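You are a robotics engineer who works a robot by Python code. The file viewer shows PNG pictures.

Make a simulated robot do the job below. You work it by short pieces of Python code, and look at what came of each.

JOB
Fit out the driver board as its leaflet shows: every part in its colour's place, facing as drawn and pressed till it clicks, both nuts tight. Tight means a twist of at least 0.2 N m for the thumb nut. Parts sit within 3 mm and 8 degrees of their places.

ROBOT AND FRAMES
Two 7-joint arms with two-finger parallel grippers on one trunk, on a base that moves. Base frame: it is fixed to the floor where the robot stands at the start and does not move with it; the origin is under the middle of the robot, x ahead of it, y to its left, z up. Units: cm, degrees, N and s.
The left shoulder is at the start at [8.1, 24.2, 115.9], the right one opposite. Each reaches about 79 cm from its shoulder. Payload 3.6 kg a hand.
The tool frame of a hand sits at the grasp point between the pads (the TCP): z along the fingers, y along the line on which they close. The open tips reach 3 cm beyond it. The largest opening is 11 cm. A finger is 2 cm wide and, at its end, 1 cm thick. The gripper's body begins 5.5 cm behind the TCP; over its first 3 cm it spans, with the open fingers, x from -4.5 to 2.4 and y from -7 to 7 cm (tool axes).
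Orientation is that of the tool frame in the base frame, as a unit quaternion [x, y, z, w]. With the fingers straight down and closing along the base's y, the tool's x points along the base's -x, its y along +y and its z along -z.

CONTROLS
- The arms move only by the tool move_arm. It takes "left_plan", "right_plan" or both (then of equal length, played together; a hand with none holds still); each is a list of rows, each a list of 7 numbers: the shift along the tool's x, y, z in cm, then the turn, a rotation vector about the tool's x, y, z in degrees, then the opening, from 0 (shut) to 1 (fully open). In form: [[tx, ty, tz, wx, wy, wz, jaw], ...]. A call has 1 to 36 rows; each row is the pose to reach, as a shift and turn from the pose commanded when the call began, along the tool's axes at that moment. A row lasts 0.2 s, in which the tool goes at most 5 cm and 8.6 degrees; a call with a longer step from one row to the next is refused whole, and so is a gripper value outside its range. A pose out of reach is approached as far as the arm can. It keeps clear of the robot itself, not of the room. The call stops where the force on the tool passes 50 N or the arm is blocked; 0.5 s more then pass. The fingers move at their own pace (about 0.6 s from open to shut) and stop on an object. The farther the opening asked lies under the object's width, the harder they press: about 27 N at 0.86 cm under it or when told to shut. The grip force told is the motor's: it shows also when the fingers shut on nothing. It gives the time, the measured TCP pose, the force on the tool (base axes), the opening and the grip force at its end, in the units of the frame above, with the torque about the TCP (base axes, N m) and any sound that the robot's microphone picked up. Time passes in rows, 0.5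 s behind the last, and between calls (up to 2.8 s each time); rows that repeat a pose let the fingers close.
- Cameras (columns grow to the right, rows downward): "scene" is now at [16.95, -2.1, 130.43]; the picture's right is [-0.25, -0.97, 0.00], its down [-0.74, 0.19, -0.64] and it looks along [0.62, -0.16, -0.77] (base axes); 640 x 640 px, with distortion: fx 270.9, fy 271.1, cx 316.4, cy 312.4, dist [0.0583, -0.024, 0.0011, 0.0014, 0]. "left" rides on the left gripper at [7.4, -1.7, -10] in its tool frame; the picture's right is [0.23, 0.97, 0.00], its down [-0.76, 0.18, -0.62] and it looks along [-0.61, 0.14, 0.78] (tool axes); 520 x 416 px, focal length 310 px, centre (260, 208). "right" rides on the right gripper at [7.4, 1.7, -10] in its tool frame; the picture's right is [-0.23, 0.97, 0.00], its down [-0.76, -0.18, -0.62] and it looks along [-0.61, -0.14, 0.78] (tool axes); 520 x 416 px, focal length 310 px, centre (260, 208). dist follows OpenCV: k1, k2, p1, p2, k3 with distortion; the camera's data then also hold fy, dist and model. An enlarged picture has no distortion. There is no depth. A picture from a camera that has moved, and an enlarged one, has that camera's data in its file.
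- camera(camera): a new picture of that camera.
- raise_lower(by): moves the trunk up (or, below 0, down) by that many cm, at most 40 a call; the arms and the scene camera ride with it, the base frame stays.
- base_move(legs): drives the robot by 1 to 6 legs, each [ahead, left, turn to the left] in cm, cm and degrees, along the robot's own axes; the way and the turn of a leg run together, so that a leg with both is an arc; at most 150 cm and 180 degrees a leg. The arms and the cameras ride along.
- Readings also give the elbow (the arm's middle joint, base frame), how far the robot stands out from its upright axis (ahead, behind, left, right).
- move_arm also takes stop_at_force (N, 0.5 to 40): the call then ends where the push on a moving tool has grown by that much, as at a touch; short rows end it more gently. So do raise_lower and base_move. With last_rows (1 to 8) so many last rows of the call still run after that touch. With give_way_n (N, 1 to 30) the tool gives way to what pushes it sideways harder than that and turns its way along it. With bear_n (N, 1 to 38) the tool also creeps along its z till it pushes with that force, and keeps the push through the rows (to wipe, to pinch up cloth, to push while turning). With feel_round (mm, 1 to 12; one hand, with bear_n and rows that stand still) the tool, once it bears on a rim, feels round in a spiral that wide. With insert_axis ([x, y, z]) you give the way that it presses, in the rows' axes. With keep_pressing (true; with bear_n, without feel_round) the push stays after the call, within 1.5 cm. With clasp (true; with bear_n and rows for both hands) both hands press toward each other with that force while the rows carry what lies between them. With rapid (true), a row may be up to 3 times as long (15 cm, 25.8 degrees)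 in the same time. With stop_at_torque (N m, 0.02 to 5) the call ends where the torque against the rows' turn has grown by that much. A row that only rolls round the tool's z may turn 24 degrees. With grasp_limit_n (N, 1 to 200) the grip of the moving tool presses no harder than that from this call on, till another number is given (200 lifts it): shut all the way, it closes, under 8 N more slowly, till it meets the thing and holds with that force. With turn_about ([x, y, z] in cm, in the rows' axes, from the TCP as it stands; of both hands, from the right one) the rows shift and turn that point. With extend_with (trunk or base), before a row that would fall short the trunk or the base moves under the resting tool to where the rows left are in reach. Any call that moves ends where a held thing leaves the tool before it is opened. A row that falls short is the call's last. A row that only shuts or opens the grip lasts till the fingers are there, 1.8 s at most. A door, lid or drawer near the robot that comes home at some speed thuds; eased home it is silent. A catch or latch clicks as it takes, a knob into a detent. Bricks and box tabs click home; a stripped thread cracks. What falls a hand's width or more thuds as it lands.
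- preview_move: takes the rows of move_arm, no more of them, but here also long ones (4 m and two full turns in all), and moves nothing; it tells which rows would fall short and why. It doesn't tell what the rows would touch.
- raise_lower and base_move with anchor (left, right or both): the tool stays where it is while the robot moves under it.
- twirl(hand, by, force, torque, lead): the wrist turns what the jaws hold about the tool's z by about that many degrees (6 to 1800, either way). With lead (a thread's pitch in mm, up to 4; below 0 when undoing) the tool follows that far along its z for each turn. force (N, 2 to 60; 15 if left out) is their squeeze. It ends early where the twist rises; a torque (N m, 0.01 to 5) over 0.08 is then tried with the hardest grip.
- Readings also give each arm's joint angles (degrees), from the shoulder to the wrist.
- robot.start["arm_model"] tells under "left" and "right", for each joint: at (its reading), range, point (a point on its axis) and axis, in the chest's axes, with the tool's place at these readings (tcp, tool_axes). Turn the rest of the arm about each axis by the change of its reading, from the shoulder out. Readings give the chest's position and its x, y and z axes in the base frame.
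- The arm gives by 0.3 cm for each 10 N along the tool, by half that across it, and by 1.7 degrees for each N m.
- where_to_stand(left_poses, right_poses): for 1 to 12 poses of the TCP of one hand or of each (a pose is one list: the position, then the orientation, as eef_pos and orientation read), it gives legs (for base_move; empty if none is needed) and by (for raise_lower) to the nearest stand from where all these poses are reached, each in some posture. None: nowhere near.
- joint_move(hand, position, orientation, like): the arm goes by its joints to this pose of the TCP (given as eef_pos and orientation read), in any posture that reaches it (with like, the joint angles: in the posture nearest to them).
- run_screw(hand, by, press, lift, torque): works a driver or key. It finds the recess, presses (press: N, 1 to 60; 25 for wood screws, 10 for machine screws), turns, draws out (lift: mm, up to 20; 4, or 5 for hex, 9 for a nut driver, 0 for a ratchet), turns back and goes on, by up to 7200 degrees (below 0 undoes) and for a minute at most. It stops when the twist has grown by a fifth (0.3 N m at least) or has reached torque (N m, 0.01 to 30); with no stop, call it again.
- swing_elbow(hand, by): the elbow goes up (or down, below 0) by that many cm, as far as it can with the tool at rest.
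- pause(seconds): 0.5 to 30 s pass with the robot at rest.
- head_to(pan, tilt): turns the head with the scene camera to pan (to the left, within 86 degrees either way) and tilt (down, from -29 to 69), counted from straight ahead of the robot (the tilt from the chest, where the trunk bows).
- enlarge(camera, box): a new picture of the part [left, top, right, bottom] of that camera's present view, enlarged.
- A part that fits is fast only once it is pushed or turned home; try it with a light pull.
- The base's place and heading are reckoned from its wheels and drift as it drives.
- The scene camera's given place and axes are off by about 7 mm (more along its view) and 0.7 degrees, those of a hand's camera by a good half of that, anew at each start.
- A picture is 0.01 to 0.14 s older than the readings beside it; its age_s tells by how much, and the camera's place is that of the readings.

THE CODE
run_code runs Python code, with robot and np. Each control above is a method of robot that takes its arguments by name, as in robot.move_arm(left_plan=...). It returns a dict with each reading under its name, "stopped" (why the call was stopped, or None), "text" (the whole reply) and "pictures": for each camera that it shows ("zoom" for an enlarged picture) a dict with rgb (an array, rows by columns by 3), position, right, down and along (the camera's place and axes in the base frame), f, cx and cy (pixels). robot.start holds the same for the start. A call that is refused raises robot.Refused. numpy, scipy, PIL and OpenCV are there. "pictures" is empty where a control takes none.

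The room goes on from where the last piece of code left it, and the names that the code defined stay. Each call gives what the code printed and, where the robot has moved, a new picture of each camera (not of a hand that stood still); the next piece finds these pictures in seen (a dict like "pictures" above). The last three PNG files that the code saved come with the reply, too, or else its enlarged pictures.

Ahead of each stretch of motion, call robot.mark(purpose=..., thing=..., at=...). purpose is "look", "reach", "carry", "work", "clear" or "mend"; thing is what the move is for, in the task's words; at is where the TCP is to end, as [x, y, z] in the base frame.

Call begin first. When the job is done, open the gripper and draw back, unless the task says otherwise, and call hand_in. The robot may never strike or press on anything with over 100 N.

Request:
begin()

```text
The code runs in /workdir/runs/start0.
t: 0.0
left_eef_pos: [34.85, 0.06, 115.28]
left_orientation: [0.0, 1.0, 0.0, 0.0]
left_ft_force: [0.5, -0.1, -0.2]
left_moment: [0.02, 0.03, -0.01]
left_width: 11.01
left_finger_force: 0.1
left_joint angles: [140.6, 13.7, -96.3, 106.9, 160.1, -100.3, 119.5]
left_elbow: [31.81, 28.83, 135.78]
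right_eef_pos: [21.61, -57.23, 111.85]
right_orientation: [0.0, 1.0, -0.001, -0.001]
right_ft_force: [0.3, 0.2, 1.5]
right_moment: [0.01, 0.04, -0.02]
right_width: 10.98
right_finger_force: 0.1
right_joint angles: [115.7, 11.8, 69.3, 111.4, 25.6, 124.1, 8.8]
right_elbow: [36.71, -33.13, 124.78]
trunk travel left (down, up): [-27.5, 48.8]
robot x, y, heading: [0.09, 0.02, -0.2]
stands out: [44.0, 27.7, 34.1, 64.2]
chest position: [6.07, -0.01, 116.19]
chest axes: [[0.9852, 0.0, -0.1713], [0.0, 1.0, 0.0002], [0.1713, -0.0002, 0.9852]]
head pan, tilt: [-14.6, 50.0]
at 0 s; pictures: scene, right, left
```

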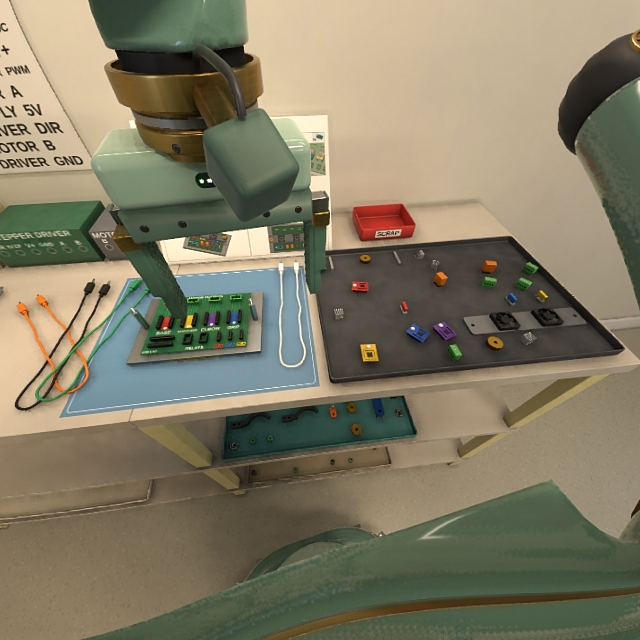

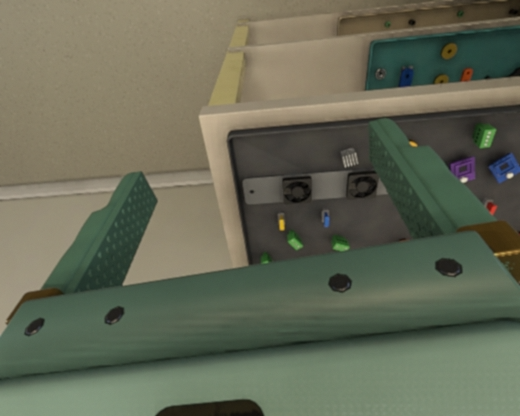

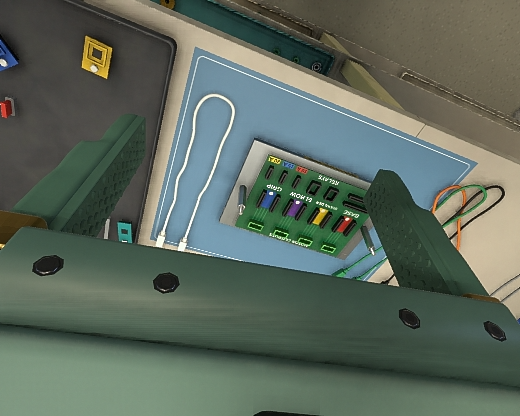

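```python
from PIL import Image
import cv2, json
print(robot.start.keys())
for k,v in robot.start['pictures'].items():
    print(k,{kk:vv for kk,vv in v.items() if kk!='rgb'})
def save(p,n): Image.fromarray(p['rgb'] if isinstance(p,dict) else p).save(n)
Z={}
def zoom(cam,box,name):
    r=robot.enlarge(camera=cam,box=box)
    p=r['pictures']['zoom']; Z[name]=p; save(p,name+'.png'); return p
p=zoom('scene',[110,250,290,430],'z_board')
print({kk:vv for kk,vv in p.items() if kk!='rgb'},p['rgb'].shape)
p=zoom('scene',[320,200,480,390],'z_tray1')
p=zoom('scene',[450,210,630,390],'z_tray2')
```

```text
dict_keys(['stopped', 'text', 't', 'left_eef_pos', 'left_orientation', 'left_ft_force', 'left_moment', 'left_width', 'left_finger_force', 'left_joint angles', 'left_elbow', 'right_eef_pos', 'right_orientation', 'right_ft_force', 'right_moment', 'right_width', 'right_finger_force', 'right_joint angles', 'right_elbow', 'trunk travel left (down, up)', 'robot x, y, heading', 'stands out', 'chest position', 'chest axes', 'head pan, tilt', 'pictures', 'arm_model'])
scene {'position': array([ 16.95,  -2.1 , 130.43]), 'right': array([-0.2526, -0.9676,  0.    ]), 'down': array([-0.7418,  0.1937, -0.642 ]), 'along': array([ 0.6212, -0.1621, -0.7667]), 'f': 270.9, 'cx': 316.4, 'cy': 312.4, 'fy': 271.1, 'dist': array([ 0.0583, -0.024 ,  0.0011,  0.0014,  0.    ]), 'model': 'radial', 'age_s': 0.053}
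right {'position': array([ 14.18, -55.43, 121.91]), 'right': array([2.257e-01, 9.742e-01, 3.000e-04]), 'down': array([ 0.7624, -0.1768,  0.6224]), 'along': array([ 0.6063, -0.1402, -0.7828]), 'f': 310.0, 'cx': 260.0, 'cy': 208.0, 'age_s': 0.035}
left {'position': array([ 27.64,  -1.65, 125.23]), 'right': array([-0.2258,  0.9742, -0.0012]), 'down': array([0.7628, 0.1776, 0.6217]), 'along': array([ 0.6059,  0.1394, -0.7832]), 'f': 310.0, 'cx': 260.0, 'cy': 208.0, 'age_s': 0.034}
{'position': array([ 16.95,  -2.1 , 130.43]), 'right': array([-0.2526, -0.9676,  0.    ]), 'down': array([-0.7418,  0.1937, -0.642 ]), 'along': array([ 0.6212, -0.1621, -0.7667]), 'f': 972.0, 'cx': 729.1, 'cy': 223.2, 'age_s': 0.053} (640, 640, 3)
at 0 s; pictures: z_board.png, z_tray1.png, z_tray2.png
```

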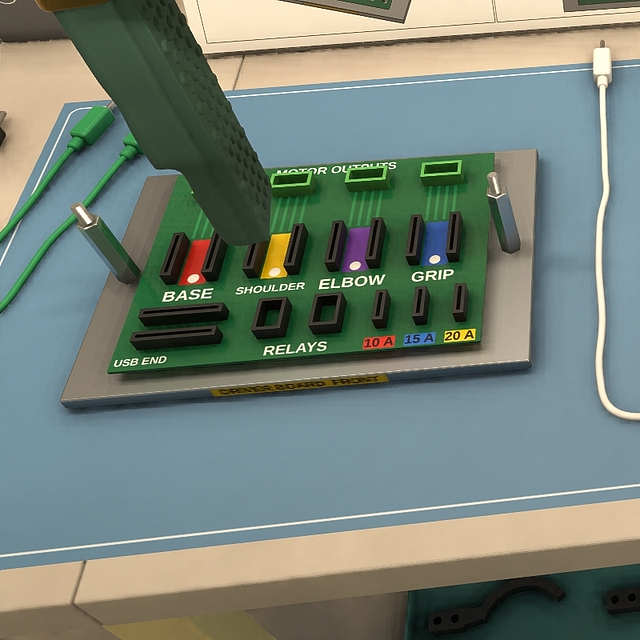

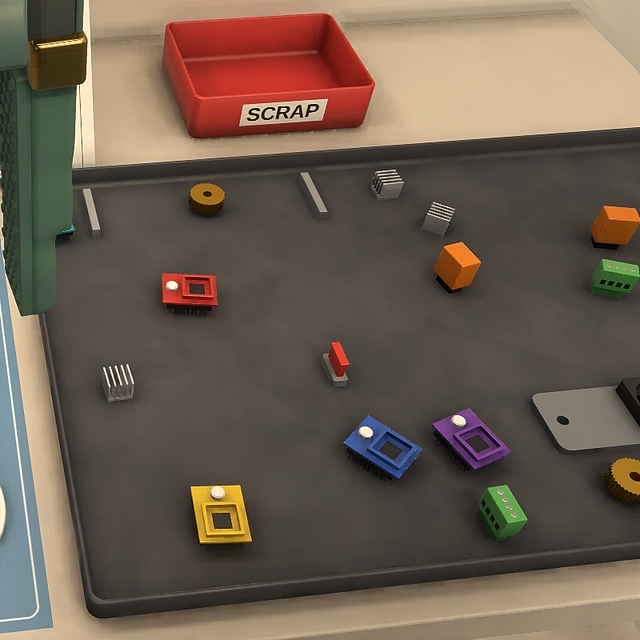

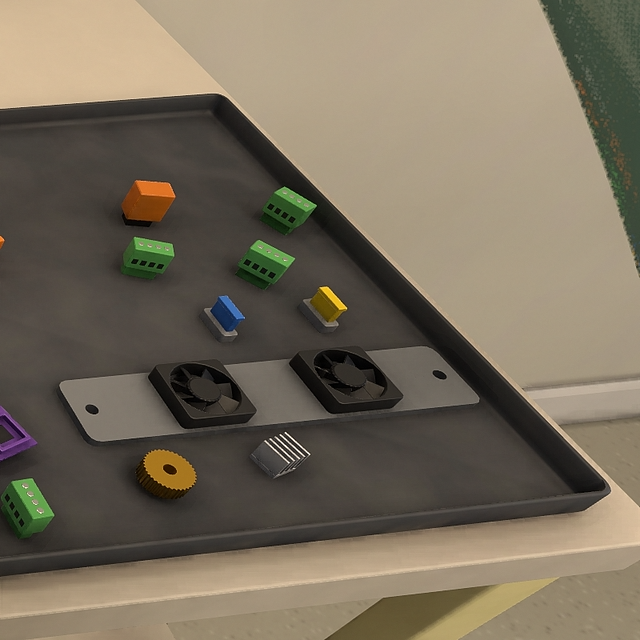

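```python
p=zoom('scene',[150,100,350,300],'z_leaf')
p=zoom('left',[210,120,390,290],'z_lboard')
p=zoom('scene',[0,0,200,200],'z_poster')
print(robot.start['arm_model'])
```

```text
{'left': {'at': [140.56, 13.7, -96.3, 106.89, 160.08, -100.29, 119.51], 'range': [[-66.0, 170.0], [-23.0, 147.0], [-147.0, 147.0], [2.0, 144.0], [-164.0, 164.0], [-164.0, 164.0], [-172.0, 172.0]], 'point': [[1.94, 17.39, 0.02], [1.94, 24.19, 0.01], [7.71, 26.41, 7.04], [21.87, 28.77, 23.76], [24.2, 19.46, 24.93], [25.08, 0.02, 22.77], [26.02, 0.02, 17.35]], 'axis': [[0.0, -1.0, 0.0002], [-0.7726, 0.0001, 0.6349], [-0.6168, -0.237, -0.7506], [0.7514, 0.1065, -0.6512], [-0.045, 0.9929, 0.1105], [-0.8285, 0.4257, 0.3639], [-0.1712, -0.0004, 0.9852]], 'slides': [False, False, False, False, False, False, False], 'tcp': [28.33, 0.02, 4.05], 'tool_axes': [[-0.9852, -0.0008, -0.1712], [-0.0009, 1.0, 0.0002], [0.1712, 0.0004, -0.9852]]}, 'right': {'at': [115.68, 11.79, 69.3, 111.42, 25.64, 124.11, 8.81], 'range': [[-66.0, 170.0], [-23.0, 147.0], [-147.0, 147.0], [2.0, 144.0], [-164.0, 164.0], [-164.0, 164.0], [-172.0, 172.0]], 'point': [[1.94, -17.35, 0.02], [1.94, -24.15, 0.02], [10.19, -26.06, 4.0], [28.51, -33.19, 13.96], [24.79, -41.89, 15.96], [12.55, -57.12, 17.22], [13.49, -57.13, 11.8]], 'axis': [[0.0, -1.0, 0.0002], [0.4337, -0.0002, -0.901], [0.882, -0.2042, 0.4246], [0.3407, -0.3462, -0.8741], [-0.6252, -0.7778, 0.0644], [0.2164, -0.8558, -0.4698], [0.1713, -0.0003, -0.9852]], 'slides': [False, False, False, False, False, False, False], 'tcp': [15.8, -57.13, -1.5], 'tool_axes': [[-0.9852, -0.0001, -0.1713], [-0.0001, 1.0, -0.0003], [0.1713, -0.0003, -0.9852]]}}
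at 0 s; pictures: z_leaf.png, z_lboard.png, z_poster.png
```

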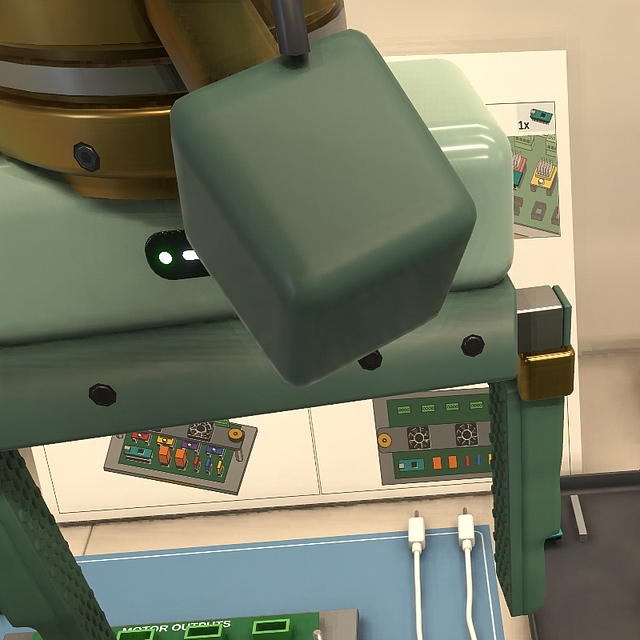

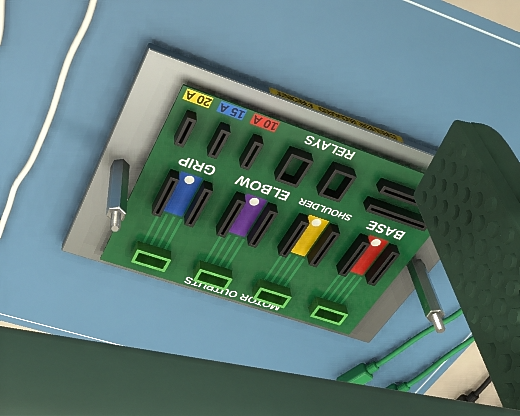

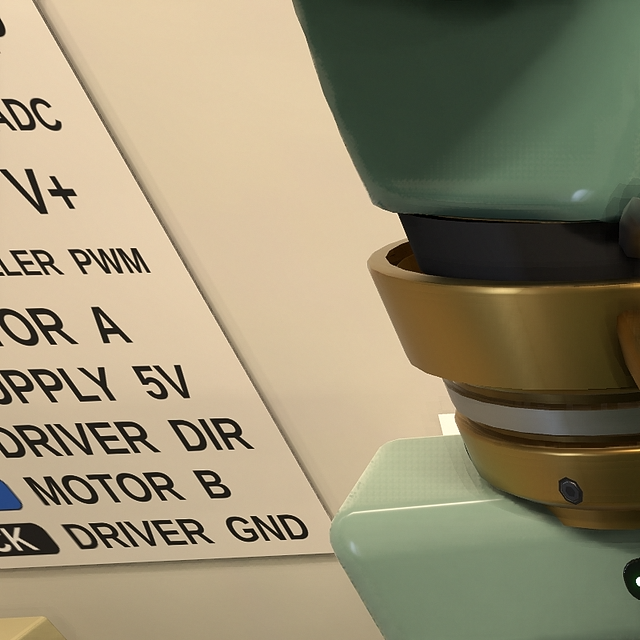

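```python
from scipy.spatial.transform import Rotation as Rot, Slerp
np.set_printoptions(precision=2,suppress=True,linewidth=150)
def ray(p,u,v):
    if 'dist' in p and p.get('dist') is not None:
        K=np.array([[p['f'],0,p['cx']],[0,p.get('fy',p['f']),p['cy']],[0,0,1]])
        x,y=cv2.undistortPoints(np.array([[[u,v]]],float),K,np.array(p['dist']))[0,0]
    else:
        x=(u-p['cx'])/p['f']; y=(v-p['cy'])/p['f']
    d=np.array(p['along'])+x*np.array(p['right'])+y*np.array(p['down'])
    return np.array(p['position'],float),d/np.linalg.norm(d)
def hit(p,u,v,z):
    o,d=ray(p,u,v); return o+d*(z-o[2])/d[2]
def tri(*obs):
    A=np.zeros((3,3));b=np.zeros(3);R=[]
    for p,u,v in obs:
        o,d=ray(p,u,v);M=np.eye(3)-np.outer(d,d);A+=M;b+=M@o;R.append((o,M))
    x=np.linalg.solve(A,b)
    return x,[round(float(np.linalg.norm(M@(x-o))),2) for o,M in R]
def proj(p,X):
    X=np.atleast_2d(np.array(X,float))-p['position']
    c=np.stack([X@p['right'],X@p['down'],X@p['along']],1)
    if 'dist' in p and p.get('dist') is not None:
        K=np.array([[p['f'],0,p['cx']],[0,p.get('fy',p['f']),p['cy']],[0,0,1]])
        return cv2.projectPoints(c,np.zeros(3),np.zeros(3),K,np.array(p['dist']))[0][:,0]
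    return np.stack([p['cx']+p['f']*c[:,0]/c[:,2],p['cy']+p['f']*c[:,1]/c[:,2]],1)
a=Z['z_board'];b=Z['z_lboard']
for n,s,l in [('dotbase',(189,279),(376,243)),('dotsh',(274,271),(316,222)),('dotel',(355,265),(254,201)),('dotgrip',(434,259),(189,180)),('platecorner',(532,360),(149,43)),('post R top',(492,175),(115,228)),('post L top',(76,206),(440,329))]:
    print(n,tri((a,*s),(b,*l)))
```

```text
dotbase (array([55.65, 18.88, 87.5 ]), [0.32, 0.32])
dotsh (array([54.31, 14.08, 88.31]), [0.33, 0.33])
dotel (array([53.99,  9.96, 87.82]), [0.34, 0.34])
dotgrip (array([54.24,  5.9 , 86.65]), [0.32, 0.32])
platecorner (array([45.25,  1.31, 87.83]), [0.36, 0.36])
post R top (array([55.21,  1.62, 91.45]), [0.31, 0.31])
post L top (array([55.84, 21.43, 94.28]), [0.34, 0.34])
at 0 s; pictures: none, as the robot has not moved
```

```python
S=dict(robot.start)
def upd(r):
    for k,v in r.items():
        if k not in('pictures',): S[k]=v
    return r
def pose(h): return np.array(S[h+'_eef_pos'],float),Rot.from_quat(S[h+'_orientation'])
def down(yaw=0):  # fingers down; yaw 0: tool x along base -x
    return Rot.from_euler('z',yaw,degrees=True)*Rot.from_quat([0,1,0,0])
def rel(p0,R0,p,R,jaw):
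    return [*map(float,R0.inv().apply(p-p0)),*map(float,(R0.inv()*R).as_rotvec(degrees=True)),float(np.clip(jaw,0,1))]
def line(h,p,R,jaw,n=None,v=3.5,w=6.5,start=None):
    p0,R0=start or pose(h); p=np.array(p,float)
    d=np.linalg.norm(p-p0); a=np.degrees((R0.inv()*R).magnitude())
    n=n or max(2,int(np.ceil(max(d/v,a/w)*1.25)))
    s=np.arange(1,n+1)/n; s=0.5*s+0.5*(3*s**2-2*s**3)
    sl=Slerp([0,1],Rot.concatenate([R0,R]))
    return [rel(p0,R0,p0+(p-p0)*t,sl(min(t,1)),jaw) for t in s]
CAM={'left':dict(p=np.array([7.4,-1.7,-10]),r=np.array([0.2258,0.9742,0]),d=np.array([-0.7628,0.1776,-0.6217]),a=np.array([-0.6059,0.1394,0.7832])),
     'right':dict(p=np.array([7.4,1.7,-10]),r=np.array([-0.2258,0.9742,0]),d=np.array([-0.7628,-0.1776,-0.6217]),a=np.array([-0.6059,-0.1394,0.7832]))}
def lookpose(h,C,T,px,xhint):
    c=CAM[h]; v=c['a']+c['r']*(px[0]-260)/310+c['d']*(px[1]-208)/310; v/=np.linalg.norm(v)
    t=np.array(T,float)-C; t/=np.linalg.norm(t)
    R,_=Rot.align_vectors([t,xhint],[v,[1,0,0]],weights=[1e4,1])
    return C-R.apply(c['p']),R
for C,xh in [([42,44,116],[-0.3,1,0]),([36,40,116],[-0.6,0.8,0])]:
    p,R=lookpose('left',np.array(C,float),[53,11,88],(260,130),xh)
    print(p,R.as_matrix().T)
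    rows=line('left',p,R,1)
    print(len(rows),robot.preview_move(left_plan=rows)['text'])
```

```text
[ 46.09  33.5  110.46] [[-0.24  0.85 -0.46]
 [ 0.97  0.24 -0.05]
 [ 0.07 -0.46 -0.89]]
16 every row is in reach
[ 42.58  31.06 110.13] [[-0.59  0.68 -0.44]
 [ 0.81  0.55 -0.22]
 [ 0.09 -0.48 -0.87]]
12 every row is in reach
at 0 s; pictures: scene
```

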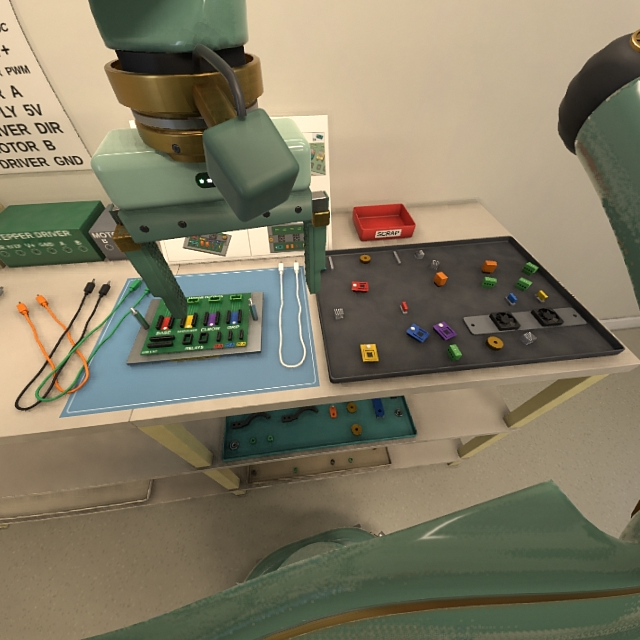

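```python
p,R=lookpose('left',np.array([43,46,115.]),[53,11,88],(260,130),[-0.3,1,0])
robot.mark(purpose='look',thing='leaflet',at=[float(x) for x in p])
r=upd(robot.move_arm(left_plan=line('left',p,R,1)))
print(r['text'])
```

```text
t: 3.8
left_eef_pos: [46.85, 35.19, 109.96]
left_orientation: [0.585, 0.766, -0.2, 0.174]
left_ft_force: [-0.3, 0.7, 0.7]
left_moment: [0.01, -0.01, -0.06]
left_width: 11.01
left_finger_force: 0.1
left_joint angles: [100.0, 72.8, -71.4, 96.1, 156.7, -113.9, -8.2]
left_elbow: [19.88, 53.2, 116.75]
right_eef_pos: [21.6, -57.23, 111.87]
right_orientation: [0.0, 1.0, -0.001, -0.001]
right_ft_force: [-0.7, 0.0, -0.8]
right_moment: [0.01, 0.0, 0.01]
right_width: 10.98
right_finger_force: 0.0
right_joint angles: [115.7, 11.8, 69.3, 111.4, 25.6, 124.1, 8.8]
right_elbow: [36.71, -33.13, 124.78]
left joints allow a turn about the tool's z of: [190.0, -190.0]
trunk travel left (down, up): [-27.5, 48.8]
robot x, y, heading: [0.09, 0.02, -0.2]
stands out: [53.8, 27.7, 59.6, 64.2]
chest position: [6.05, 0.01, 116.19]
chest axes: [[0.9852, 0.0, -0.1711], [0.0, 1.0, 0.0], [0.1711, 0.0, 0.9852]]
head pan, tilt: [-14.6, 50.0]
at 4 s; pictures: scene, left
```

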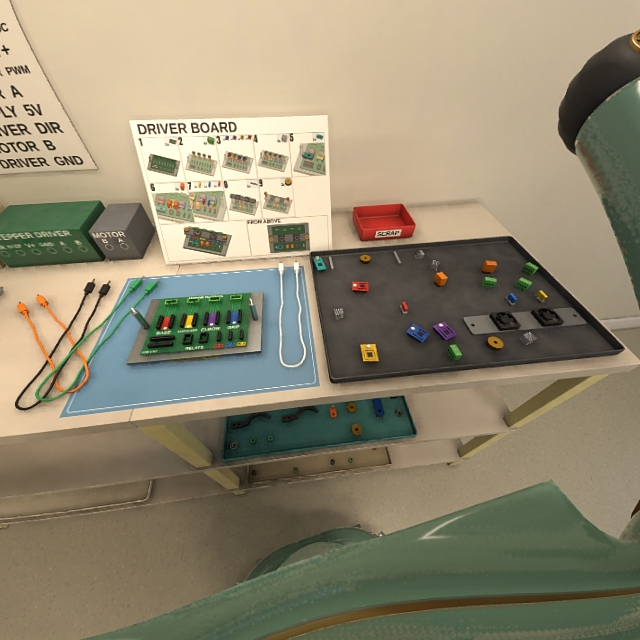

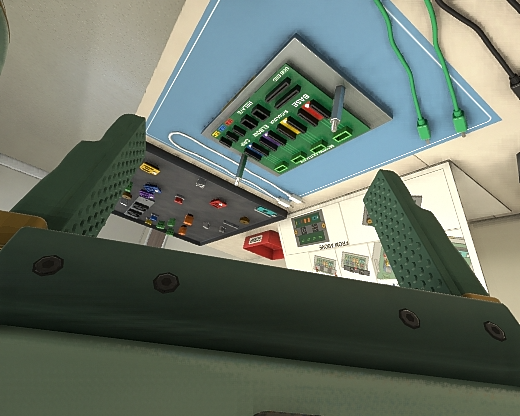

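```python
p=zoom('scene',[125,105,335,315],'leaf0')
p=zoom('scene',[135,130,235,230],'leaf1')
p=zoom('scene',[228,128,332,232],'leaf2')
```

```text
at 4 s; pictures: leaf0.png, leaf1.png, leaf2.png
```

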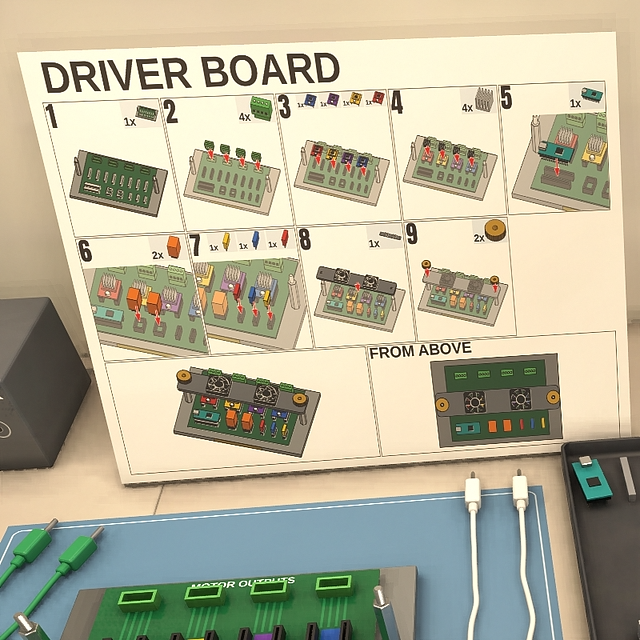

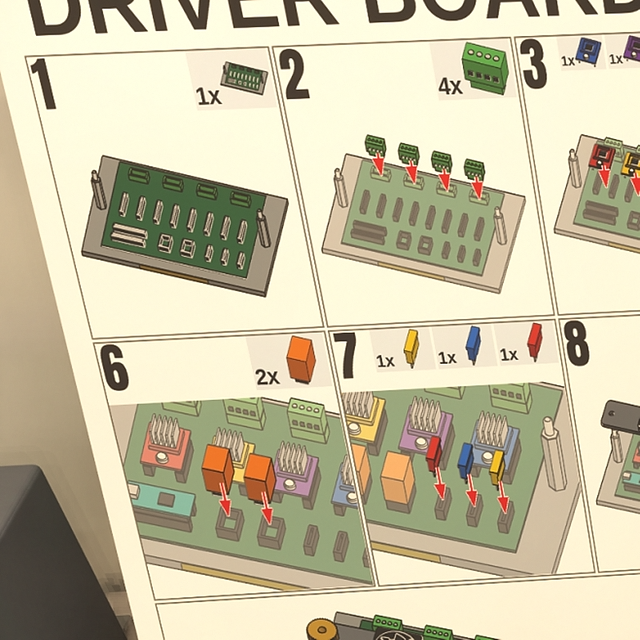

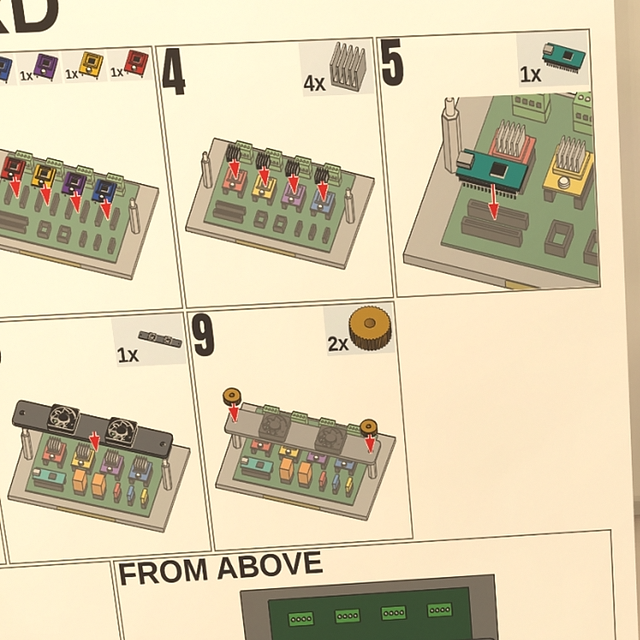

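```python
p=zoom('scene',[178,132,224,178],'leaf3')
p=zoom('scene',[288,130,332,176],'leaf4')
p=zoom('scene',[262,215,314,260],'leaf5')
```

```text
at 4 s; pictures: leaf3.png, leaf4.png, leaf5.png
```

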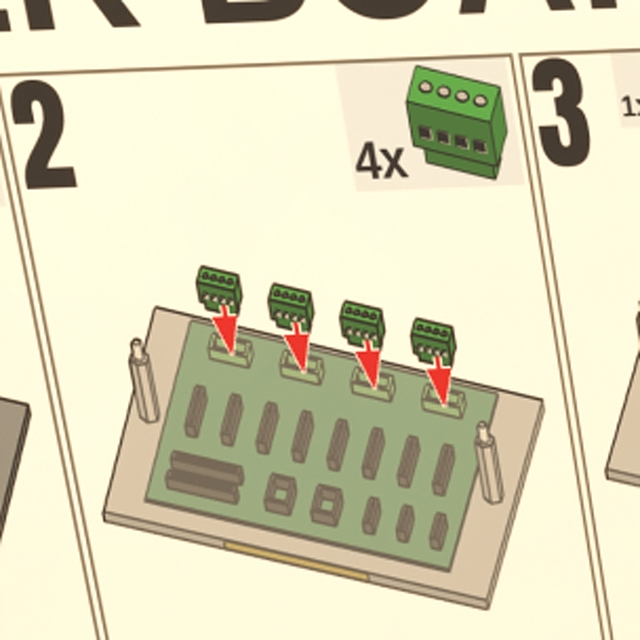

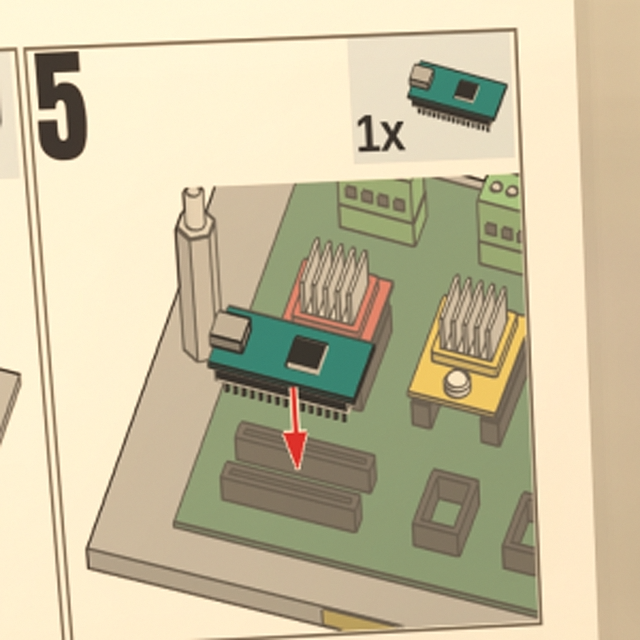

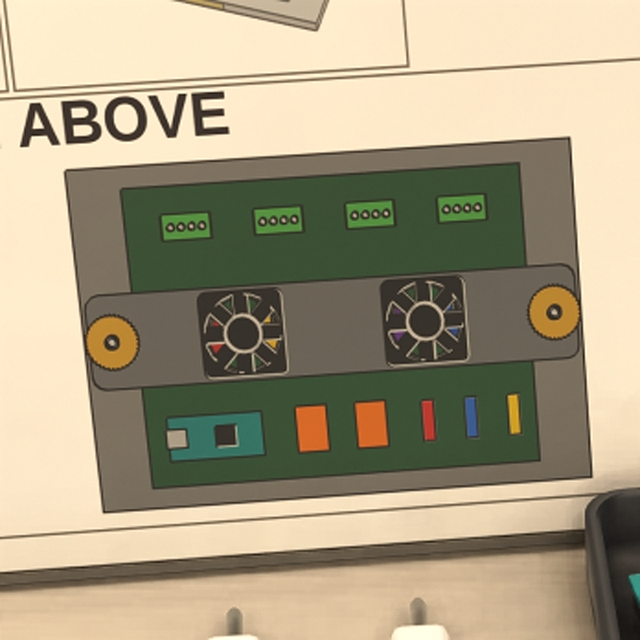

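```python
p=zoom('scene',[178,212,236,264],'leaf6')
p=zoom('scene',[150,180,228,228],'leaf7')
p=zoom('scene',[214,130,292,180],'leaf8')
```

```text
at 4 s; pictures: leaf6.png, leaf7.png, leaf8.png
```

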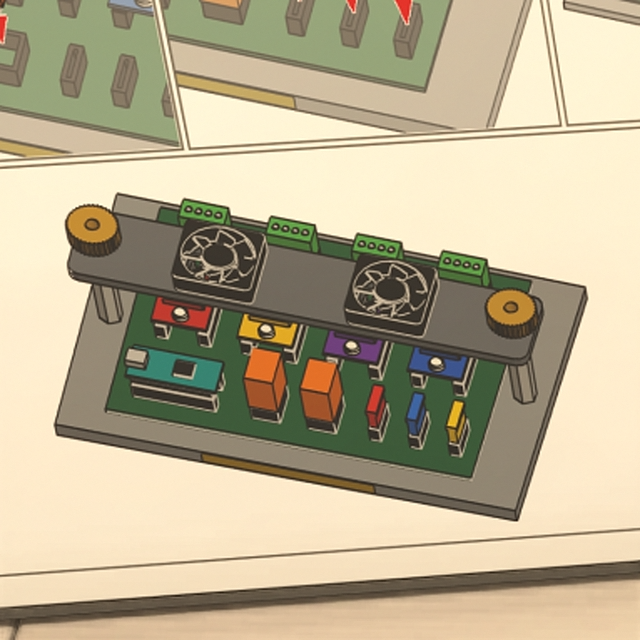

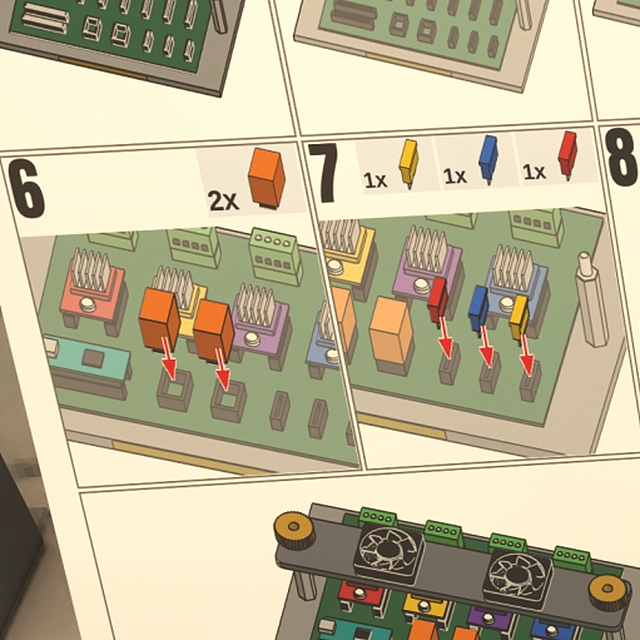

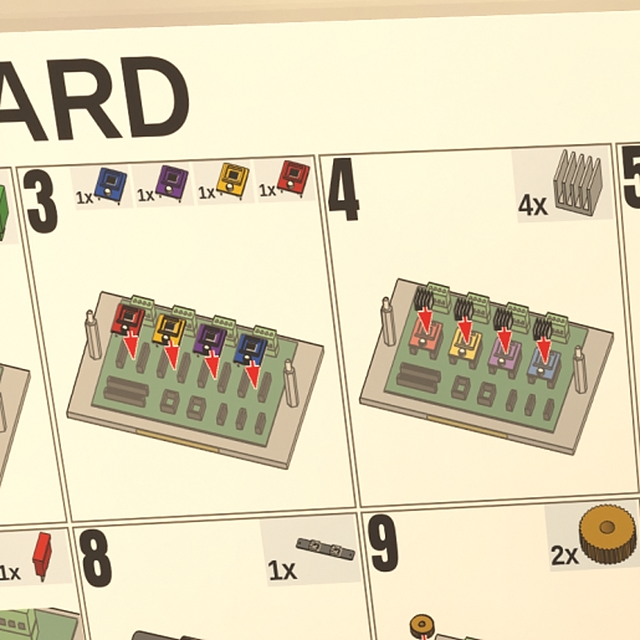

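```python
def mosaic(cam,box,k=6,name=None):
    # undistorted picture of box, k times enlarged, stitched from sharp tiles
    W,H=(640,640) if cam=='scene' else (520,416)
    tw,th=W/k,H/k
    l,t,r_,b=box
    nx=max(1,int(np.ceil((r_-l-tw)/(tw*0.85)))+1); ny=max(1,int(np.ceil((b-t-th)/(th*0.85)))+1)
    xs=np.linspace(l,r_-tw,nx) if nx>1 else [(l+r_-tw)/2]; ys=np.linspace(t,b-th,ny) if ny>1 else [(t+b-th)/2]
    tiles=[]
    for y in ys:
        for x in xs:
            x=min(max(x,0),W-tw); y=min(max(y,0),H-th)
            tiles.append(robot.enlarge(camera=cam,box=[float(x),float(y),float(x+tw),float(y+th)])['pictures']['zoom'])
    f0,cx0,cy0=(270.9,316.4,312.4) if cam=='scene' else (310,260,208)
    f=f0*k; ow,oh=int((r_-l)*k),int((b-t)*k)
    cx=(cx0-l)*k; cy=(cy0-t)*k
    out=np.zeros((oh,ow,3),np.float32); ws=np.zeros((oh,ow),np.float32)
    U,V=np.meshgrid(np.arange(ow,dtype=np.float32),np.arange(oh,dtype=np.float32))
    for p in tiles:
        mx=((U-cx)/f*p['f']+p['cx']).astype(np.float32); my=((V-cy)/f*p['f']+p['cy']).astype(np.float32)
        h,w=p['rgb'].shape[:2]
        wt=np.clip(np.minimum(np.minimum(mx,w-1-mx),np.minimum(my,h-1-my)),0,30)
        out+=cv2.remap(p['rgb'].astype(np.float32),mx,my,cv2.INTER_LINEAR)*wt[...,None]; ws+=wt
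    out=(out/np.maximum(ws,1e-6)[...,None]).astype(np.uint8)
    p=dict(tiles[0]); p.update(rgb=out,f=f,cx=cx,cy=cy,cam=cam)
    if cam!='scene': p['tcp']=pose(cam)
    if name: Z[name]=p; save(p,name+'.png')
    return p
p=mosaic('scene',[115,280,275,375],6,'sB')
p=mosaic('left',[195,25,400,195],6,'lB')
print(p['rgb'].shape,p['f'],p['cx'],p['cy'])
z=robot.enlarge(camera='left',box=[200,100,286.6667,169.3333])['pictures']['zoom'];print(z['f'],z['cx'],z['cy'],z['rgb'].shape)
```

```text
(1020, 1230, 3) 1860 390 1098
1859.2 359.9 647.9 (416, 520, 3)
at 4 s; pictures: sB.png, lB.png
```

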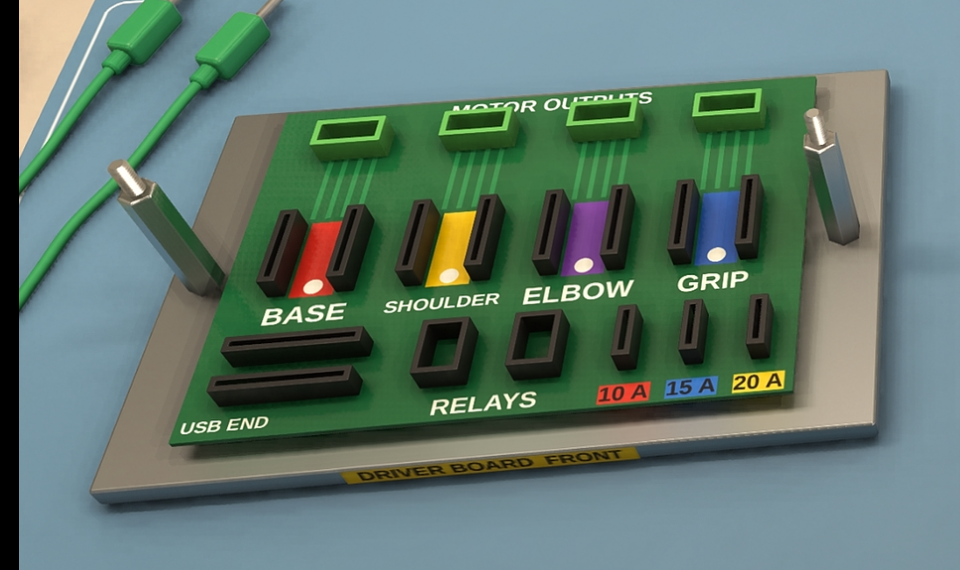

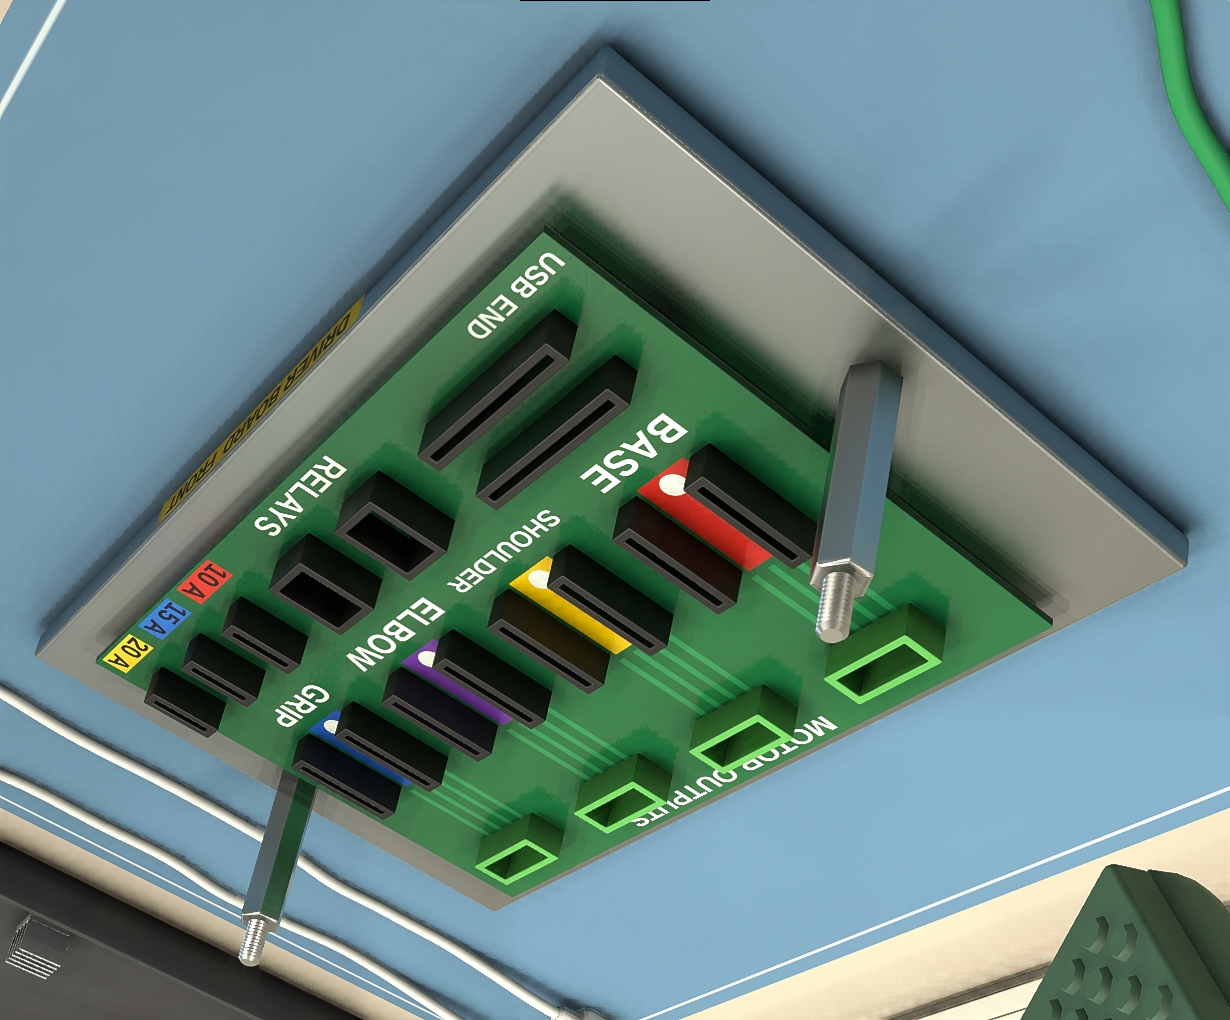

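```python
from scipy.optimize import least_squares
Z['z_lboard']['cam']='left'
for n in ['z_board','z_tray1','z_tray2']: Z[n]['cam']='scene'
COR={'scene':np.zeros(6),'left':np.zeros(6),'right':np.zeros(6)}
def fix(p,c=None):
    c=COR[p['cam']] if c is None else c
    M=np.stack([p['right'],p['down'],p['along']],1)
    u,_,vt=np.linalg.svd(M); M=u@vt
    M2=M@Rot.from_rotvec(c[3:],degrees=True).as_matrix()
    q=dict(p); q.update(position=np.array(p['position'])+M@c[:3],right=M2[:,0],down=M2[:,1],along=M2[:,2]); return q
OBS=[]
def add(pn,**kw):
    for k,v in kw.items(): OBS.append((pn,k,np.array(v,float)))
add('sB',pFL=(170,443),pFR=(793,391),pBR=(816,76),pBL=(287,113),mFL=(90,492),mFR=(877,425),mBR=(887,70),mBL=(236,116),d1=(313,287),d2=(449,275),d3=(583,265),d4=(716,254),
    t1FL=(310,143),t1FR=(382,138),t1BR=(387,115),t1BL=(318,120),t4FL=(693,113),t4FR=(759,109),t4BR=(761,88),t4BL=(696,92),postL=(118,166),postR=(812,114))
add('lB',pFL=(545,231),pFR=(97,660),pBR=(512,896),pBL=(1052,623),mFL=(599,77),mFR=(36,655),mBR=(495,910),mBL=(1187,565),d1=(672,485),d2=(540,579),d3=(428,659),d4=(332,726),
    t1FL=(907,636),t1BL=(942,660),t1BR=(862,703),t1FR=(825,679),t4FL=(526,840),t4BL=(558,857),t4BR=(507,884),t4FR=(475,866),postL=(831,634),postR=(249,960))
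add('z_lboard',pFR=(184,85),mFR=(149,44),mBR=(63,248),pBR=(101,259),d1=(376,243),d2=(316,222),d3=(254,201),d4=(189,180),postR=(115,228),postL=(440,329))
LEVEL=[['pFL','pFR','pBR','pBL','d1','d2','d3','d4'],['mFL','mFR','mBR','mBL'],['t1FL','t1FR','t1BR','t1BL','t4FL','t4FR','t4BR','t4BL'],['postL','postR']]
PT={}
def ba(verbose=True):
    names=sorted({k for _,k,_ in OBS if sum(1 for o in OBS if o[1]==k)>1})
    obs=[o for o in OBS if o[1] in names]
    X0=np.array([tri(*[(fix(Z[pn]),*uv) for pn,k,uv in obs if k==n])[0] for n in names])
    cams=['scene','left','right']; sig={'scene':np.array([.4,.4,.7,.45,.45,.45]),'left':np.array([.25,.25,.35,.25,.25,.25]),'right':np.array([.25,.25,.35,.25,.25,.25])}
    pns=sorted({o[0] for o in obs}); idx={n:i for i,n in enumerate(names)}
    def res(x):
        C={c:x[6*i:6*i+6] for i,c in enumerate(cams)}; X=x[18:].reshape(-1,3); r=[]
        for pn in pns:
            q=fix(Z[pn],C[Z[pn]['cam']]); oo=[o for o in obs if o[0]==pn]
            r.append(((proj(q,X[[idx[o[1]] for o in oo]])-np.array([o[2] for o in oo]))/1.5).ravel())
        for c in cams: r.append(C[c]/sig[c])
        for L in LEVEL:
            zz=X[[idx[n] for n in L if n in idx],2]; r.append((zz-zz.mean())/0.02)
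        return np.concatenate(r)
    s=least_squares(res,np.concatenate([COR[c] for c in cams]+[X0.ravel()]),loss='soft_l1')
    for i,c in enumerate(cams): COR[c]=s.x[6*i:6*i+6]
    for n,x in zip(names,s.x[18:].reshape(-1,3)): PT[n]=x
    if verbose:
        cov=np.linalg.inv(s.jac.T@s.jac); sd=np.sqrt(np.diag(cov))
        for i,c in enumerate(cams): print(c,COR[c],'+-',sd[6*i:6*i+6])
        for pn in pns:
            oo=[o for o in obs if o[0]==pn]; e=proj(fix(Z[pn]),[PT[o[1]] for o in oo])-np.array([o[2] for o in oo])
            print(pn,'rms',np.sqrt((e**2).mean()).round(2),[(o[1],x.round(0).tolist()) for o,x in zip(oo,e) if np.abs(x).max()>3])
ba()
for n in PT: print(n,PT[n])
```

```text
scene [-0.07  0.17 -0.49  0.24 -0.16  0.11] +- [0.25 0.29 0.36 0.22 0.26 0.19]
left [-0.13  0.03 -0.04  0.26 -0.12 -0.32] +- [0.16 0.22 0.3  0.15 0.19 0.18]
right [ 0.  0. -0.  0.  0. -0.] +- [0.25 0.25 0.35 0.25 0.25 0.25]
lB rms 0.61 []
sB rms 0.78 []
z_lboard rms 0.99 [('mFR', [-1.0, 3.0])]
d1 [55.54 18.83 87.52]
d2 [54.87 14.47 87.52]
d3 [54.17 10.11 87.52]
d4 [53.48  5.76 87.52]
mBL [65.48 22.78 86.63]
mBR [61.75 -0.9  86.63]
mFL [49.73 25.16 86.64]
mFR [46.    1.47 86.62]
pBL [64.1  20.51 87.51]
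pBR [61.17  1.68 87.51]
pFL [50.3  22.62 87.5 ]
pFR [47.35  3.83 87.51]
postL [57.42 22.69 92.7 ]
postR [54.1   1.53 92.7 ]
t1BL [62.57 18.97 88.36]
t1BR [62.26 16.64 88.35]
t1FL [61.5  19.12 88.36]
t1FR [61.14 16.76 88.35]
t4BL [60.52  5.86 88.36]
t4BR [60.16  3.57 88.36]
t4FL [59.45  6.   88.37]
t4FR [59.06  3.72 88.37]
at 4 s; pictures: none, as the robot has not moved
```

```python
def boardframe():
    global BC,BY,BR
    P=np.array([PT[n] for n in ['pFL','pFR','pBR','pBL']]); BC=P.mean(0)
    w=(P[0]+P[3]-P[1]-P[2]); u=(P[2]+P[3]-P[0]-P[1])
    BY=(np.degrees(np.arctan2(-w[0],w[1]))*19+np.degrees(np.arctan2(u[1],u[0]))*14)/33
    BR=Rot.from_euler('z',BY,degrees=True)
boardframe(); print(BC,BY)
def B(u,w,h=0): return BC+BR.apply([u,w,h])
def toB(X): return BR.inv().apply(np.array(X)-BC)
for n in PT: print(n,toB(PT[n]))
def ortho(p,c,yaw,size,s=60,grid=1.0,gain=1.0,gamma=1.0,lab=(0,0)):
    # top view of plane z=c[2]; up = yaw direction (u), left = w. size=(height,width) cm
    H,W=int(size[0]*s),int(size[1]*s)
    U=(H/2-np.arange(H))/s; Wd=(W/2-np.arange(W))/s
    uu,ww=np.meshgrid(U,Wd,indexing='ij')
    R=Rot.from_euler('z',yaw,degrees=True)
    X=np.array(c)+R.apply(np.stack([uu.ravel(),ww.ravel(),0*uu.ravel()],1))
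    m=proj(fix(p),X).reshape(H,W,2).astype(np.float32)
    im=cv2.remap(p['rgb'],m[...,0],m[...,1],cv2.INTER_CUBIC)
    im=(np.clip((im/255.*gain),0,1)**gamma*255).astype(np.uint8)
    if grid:
        ov=im.copy()
        for k in np.arange(np.ceil((lab[0]-size[0]/2)/grid),(lab[0]+size[0]/2)/grid):
            y=int(round(H/2-(k*grid-lab[0])*s)); cv2.line(ov,(0,y),(W,y),(255,255,0),1); cv2.putText(im,'%g'%round(k*grid,2),(2,y-2),0,0.4,(255,255,255),1);cv2.putText(ov,'%g'%round(k*grid,2),(2,y-2),0,0.4,(255,255,255),1)
        for k in np.arange(np.ceil((lab[1]-size[1]/2)/grid),(lab[1]+size[1]/2)/grid):
            x=int(round(W/2-(k*grid-lab[1])*s)); cv2.line(ov,(x,0),(x,H),(255,255,0),1); cv2.putText(im,'%g'%round(k*grid,2),(x+2,12),0,0.4,(255,255,255),1);cv2.putText(ov,'%g'%round(k*grid,2),(x+2,12),0,0.4,(255,255,255),1)
        im=cv2.addWeighted(im,0.7,ov,0.3,0)
    return im
save(ortho(Z['lB'],B(0,0,0.85),BY,(14,20),60,gamma=0.6),'o1.png')
save(ortho(Z['sB'],B(0,0,0.85),BY,(14,20),60,gamma=0.6),'o2.png')
```

```text
[55.73 12.16 87.51] -8.836778467014879
d1 [-1.21  6.56  0.01]
d2 [-1.21  2.15  0.01]
d3 [-1.23 -2.27  0.01]
d4 [-1.25 -6.67  0.01]
mBL [ 8.   11.99 -0.88]
mBR [  7.95 -11.98  -0.88]
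mFL [-7.93 11.93 -0.87]
mFR [ -7.97 -12.06  -0.88]
pBL [6.99 9.54 0.  ]
pBR [ 6.98 -9.52  0.  ]
pFL [-6.97  9.51 -0.  ]
pFR [-7.   -9.52 -0.  ]
postL [ 0.06 10.66  5.19]
postR [  0.02 -10.75   5.19]
t1BL [5.72 7.78 0.85]
t1BR [5.77 5.43 0.85]
t1FL [4.63 7.76 0.86]
t1FR [4.64 5.37 0.84]
t4BL [ 5.7  -5.49  0.85]
t4BR [ 5.7  -7.81  0.86]
t4FL [ 4.62 -5.52  0.86]
t4FR [ 4.59 -7.83  0.86]
at 4 s; pictures: o1.png, o2.png
```

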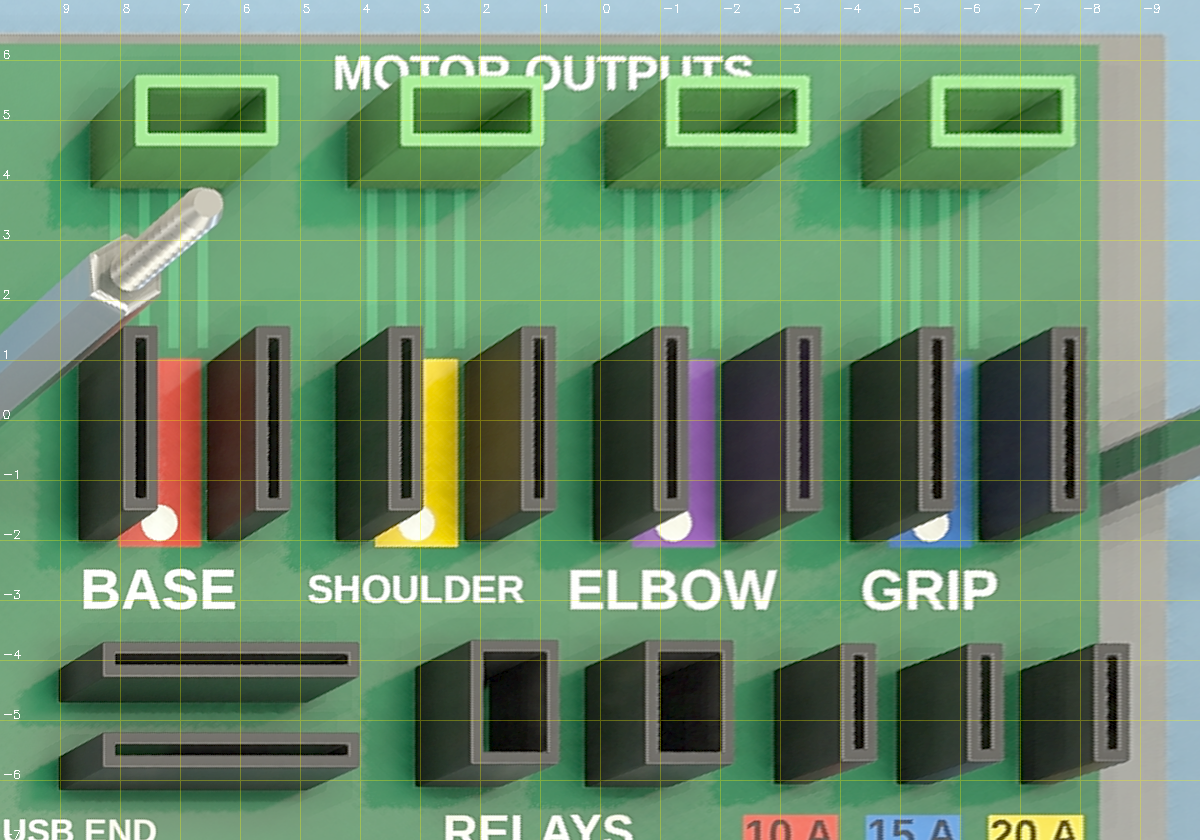

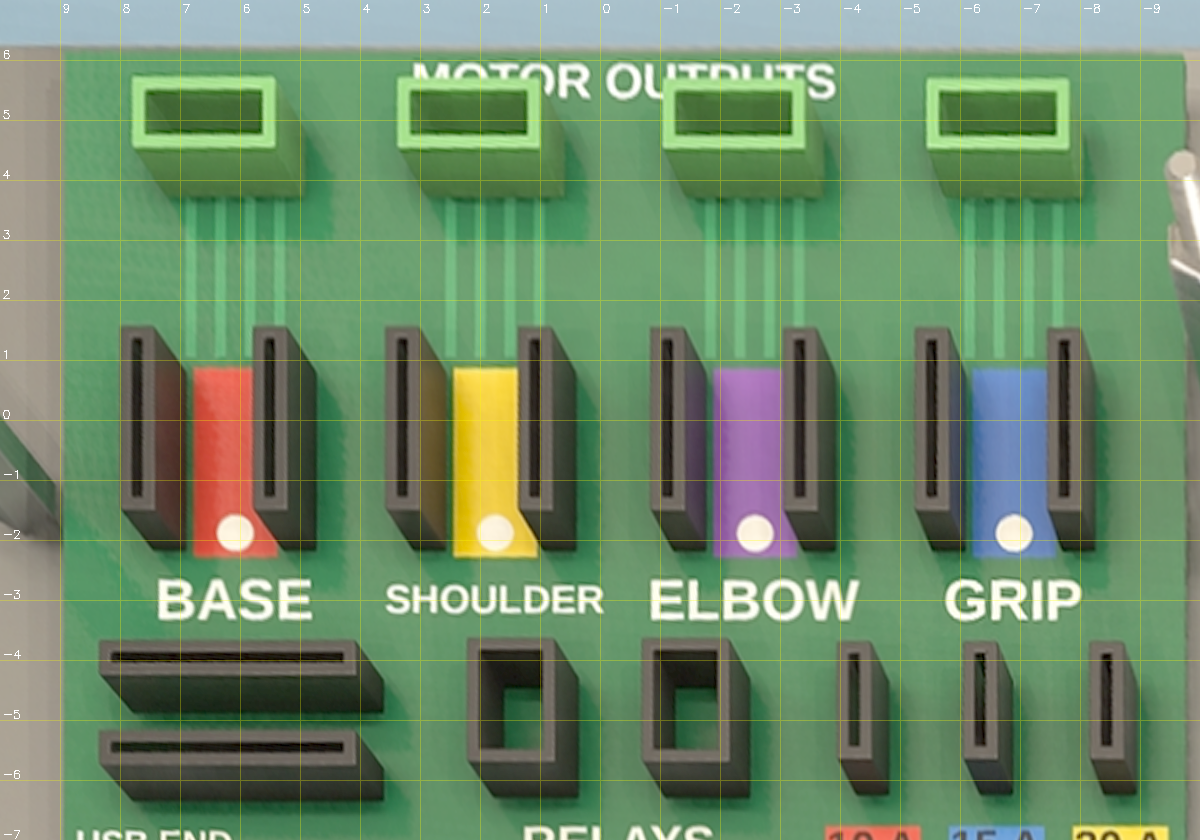

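```python
p=mosaic('scene',[305,235,475,385],6,'sT1')
p=mosaic('scene',[440,235,625,375],6,'sT2')
p=mosaic('right',[225,110,520,270],4,'rT0')
```

```text
at 4 s; pictures: sT1.png, sT2.png, rT0.png
```

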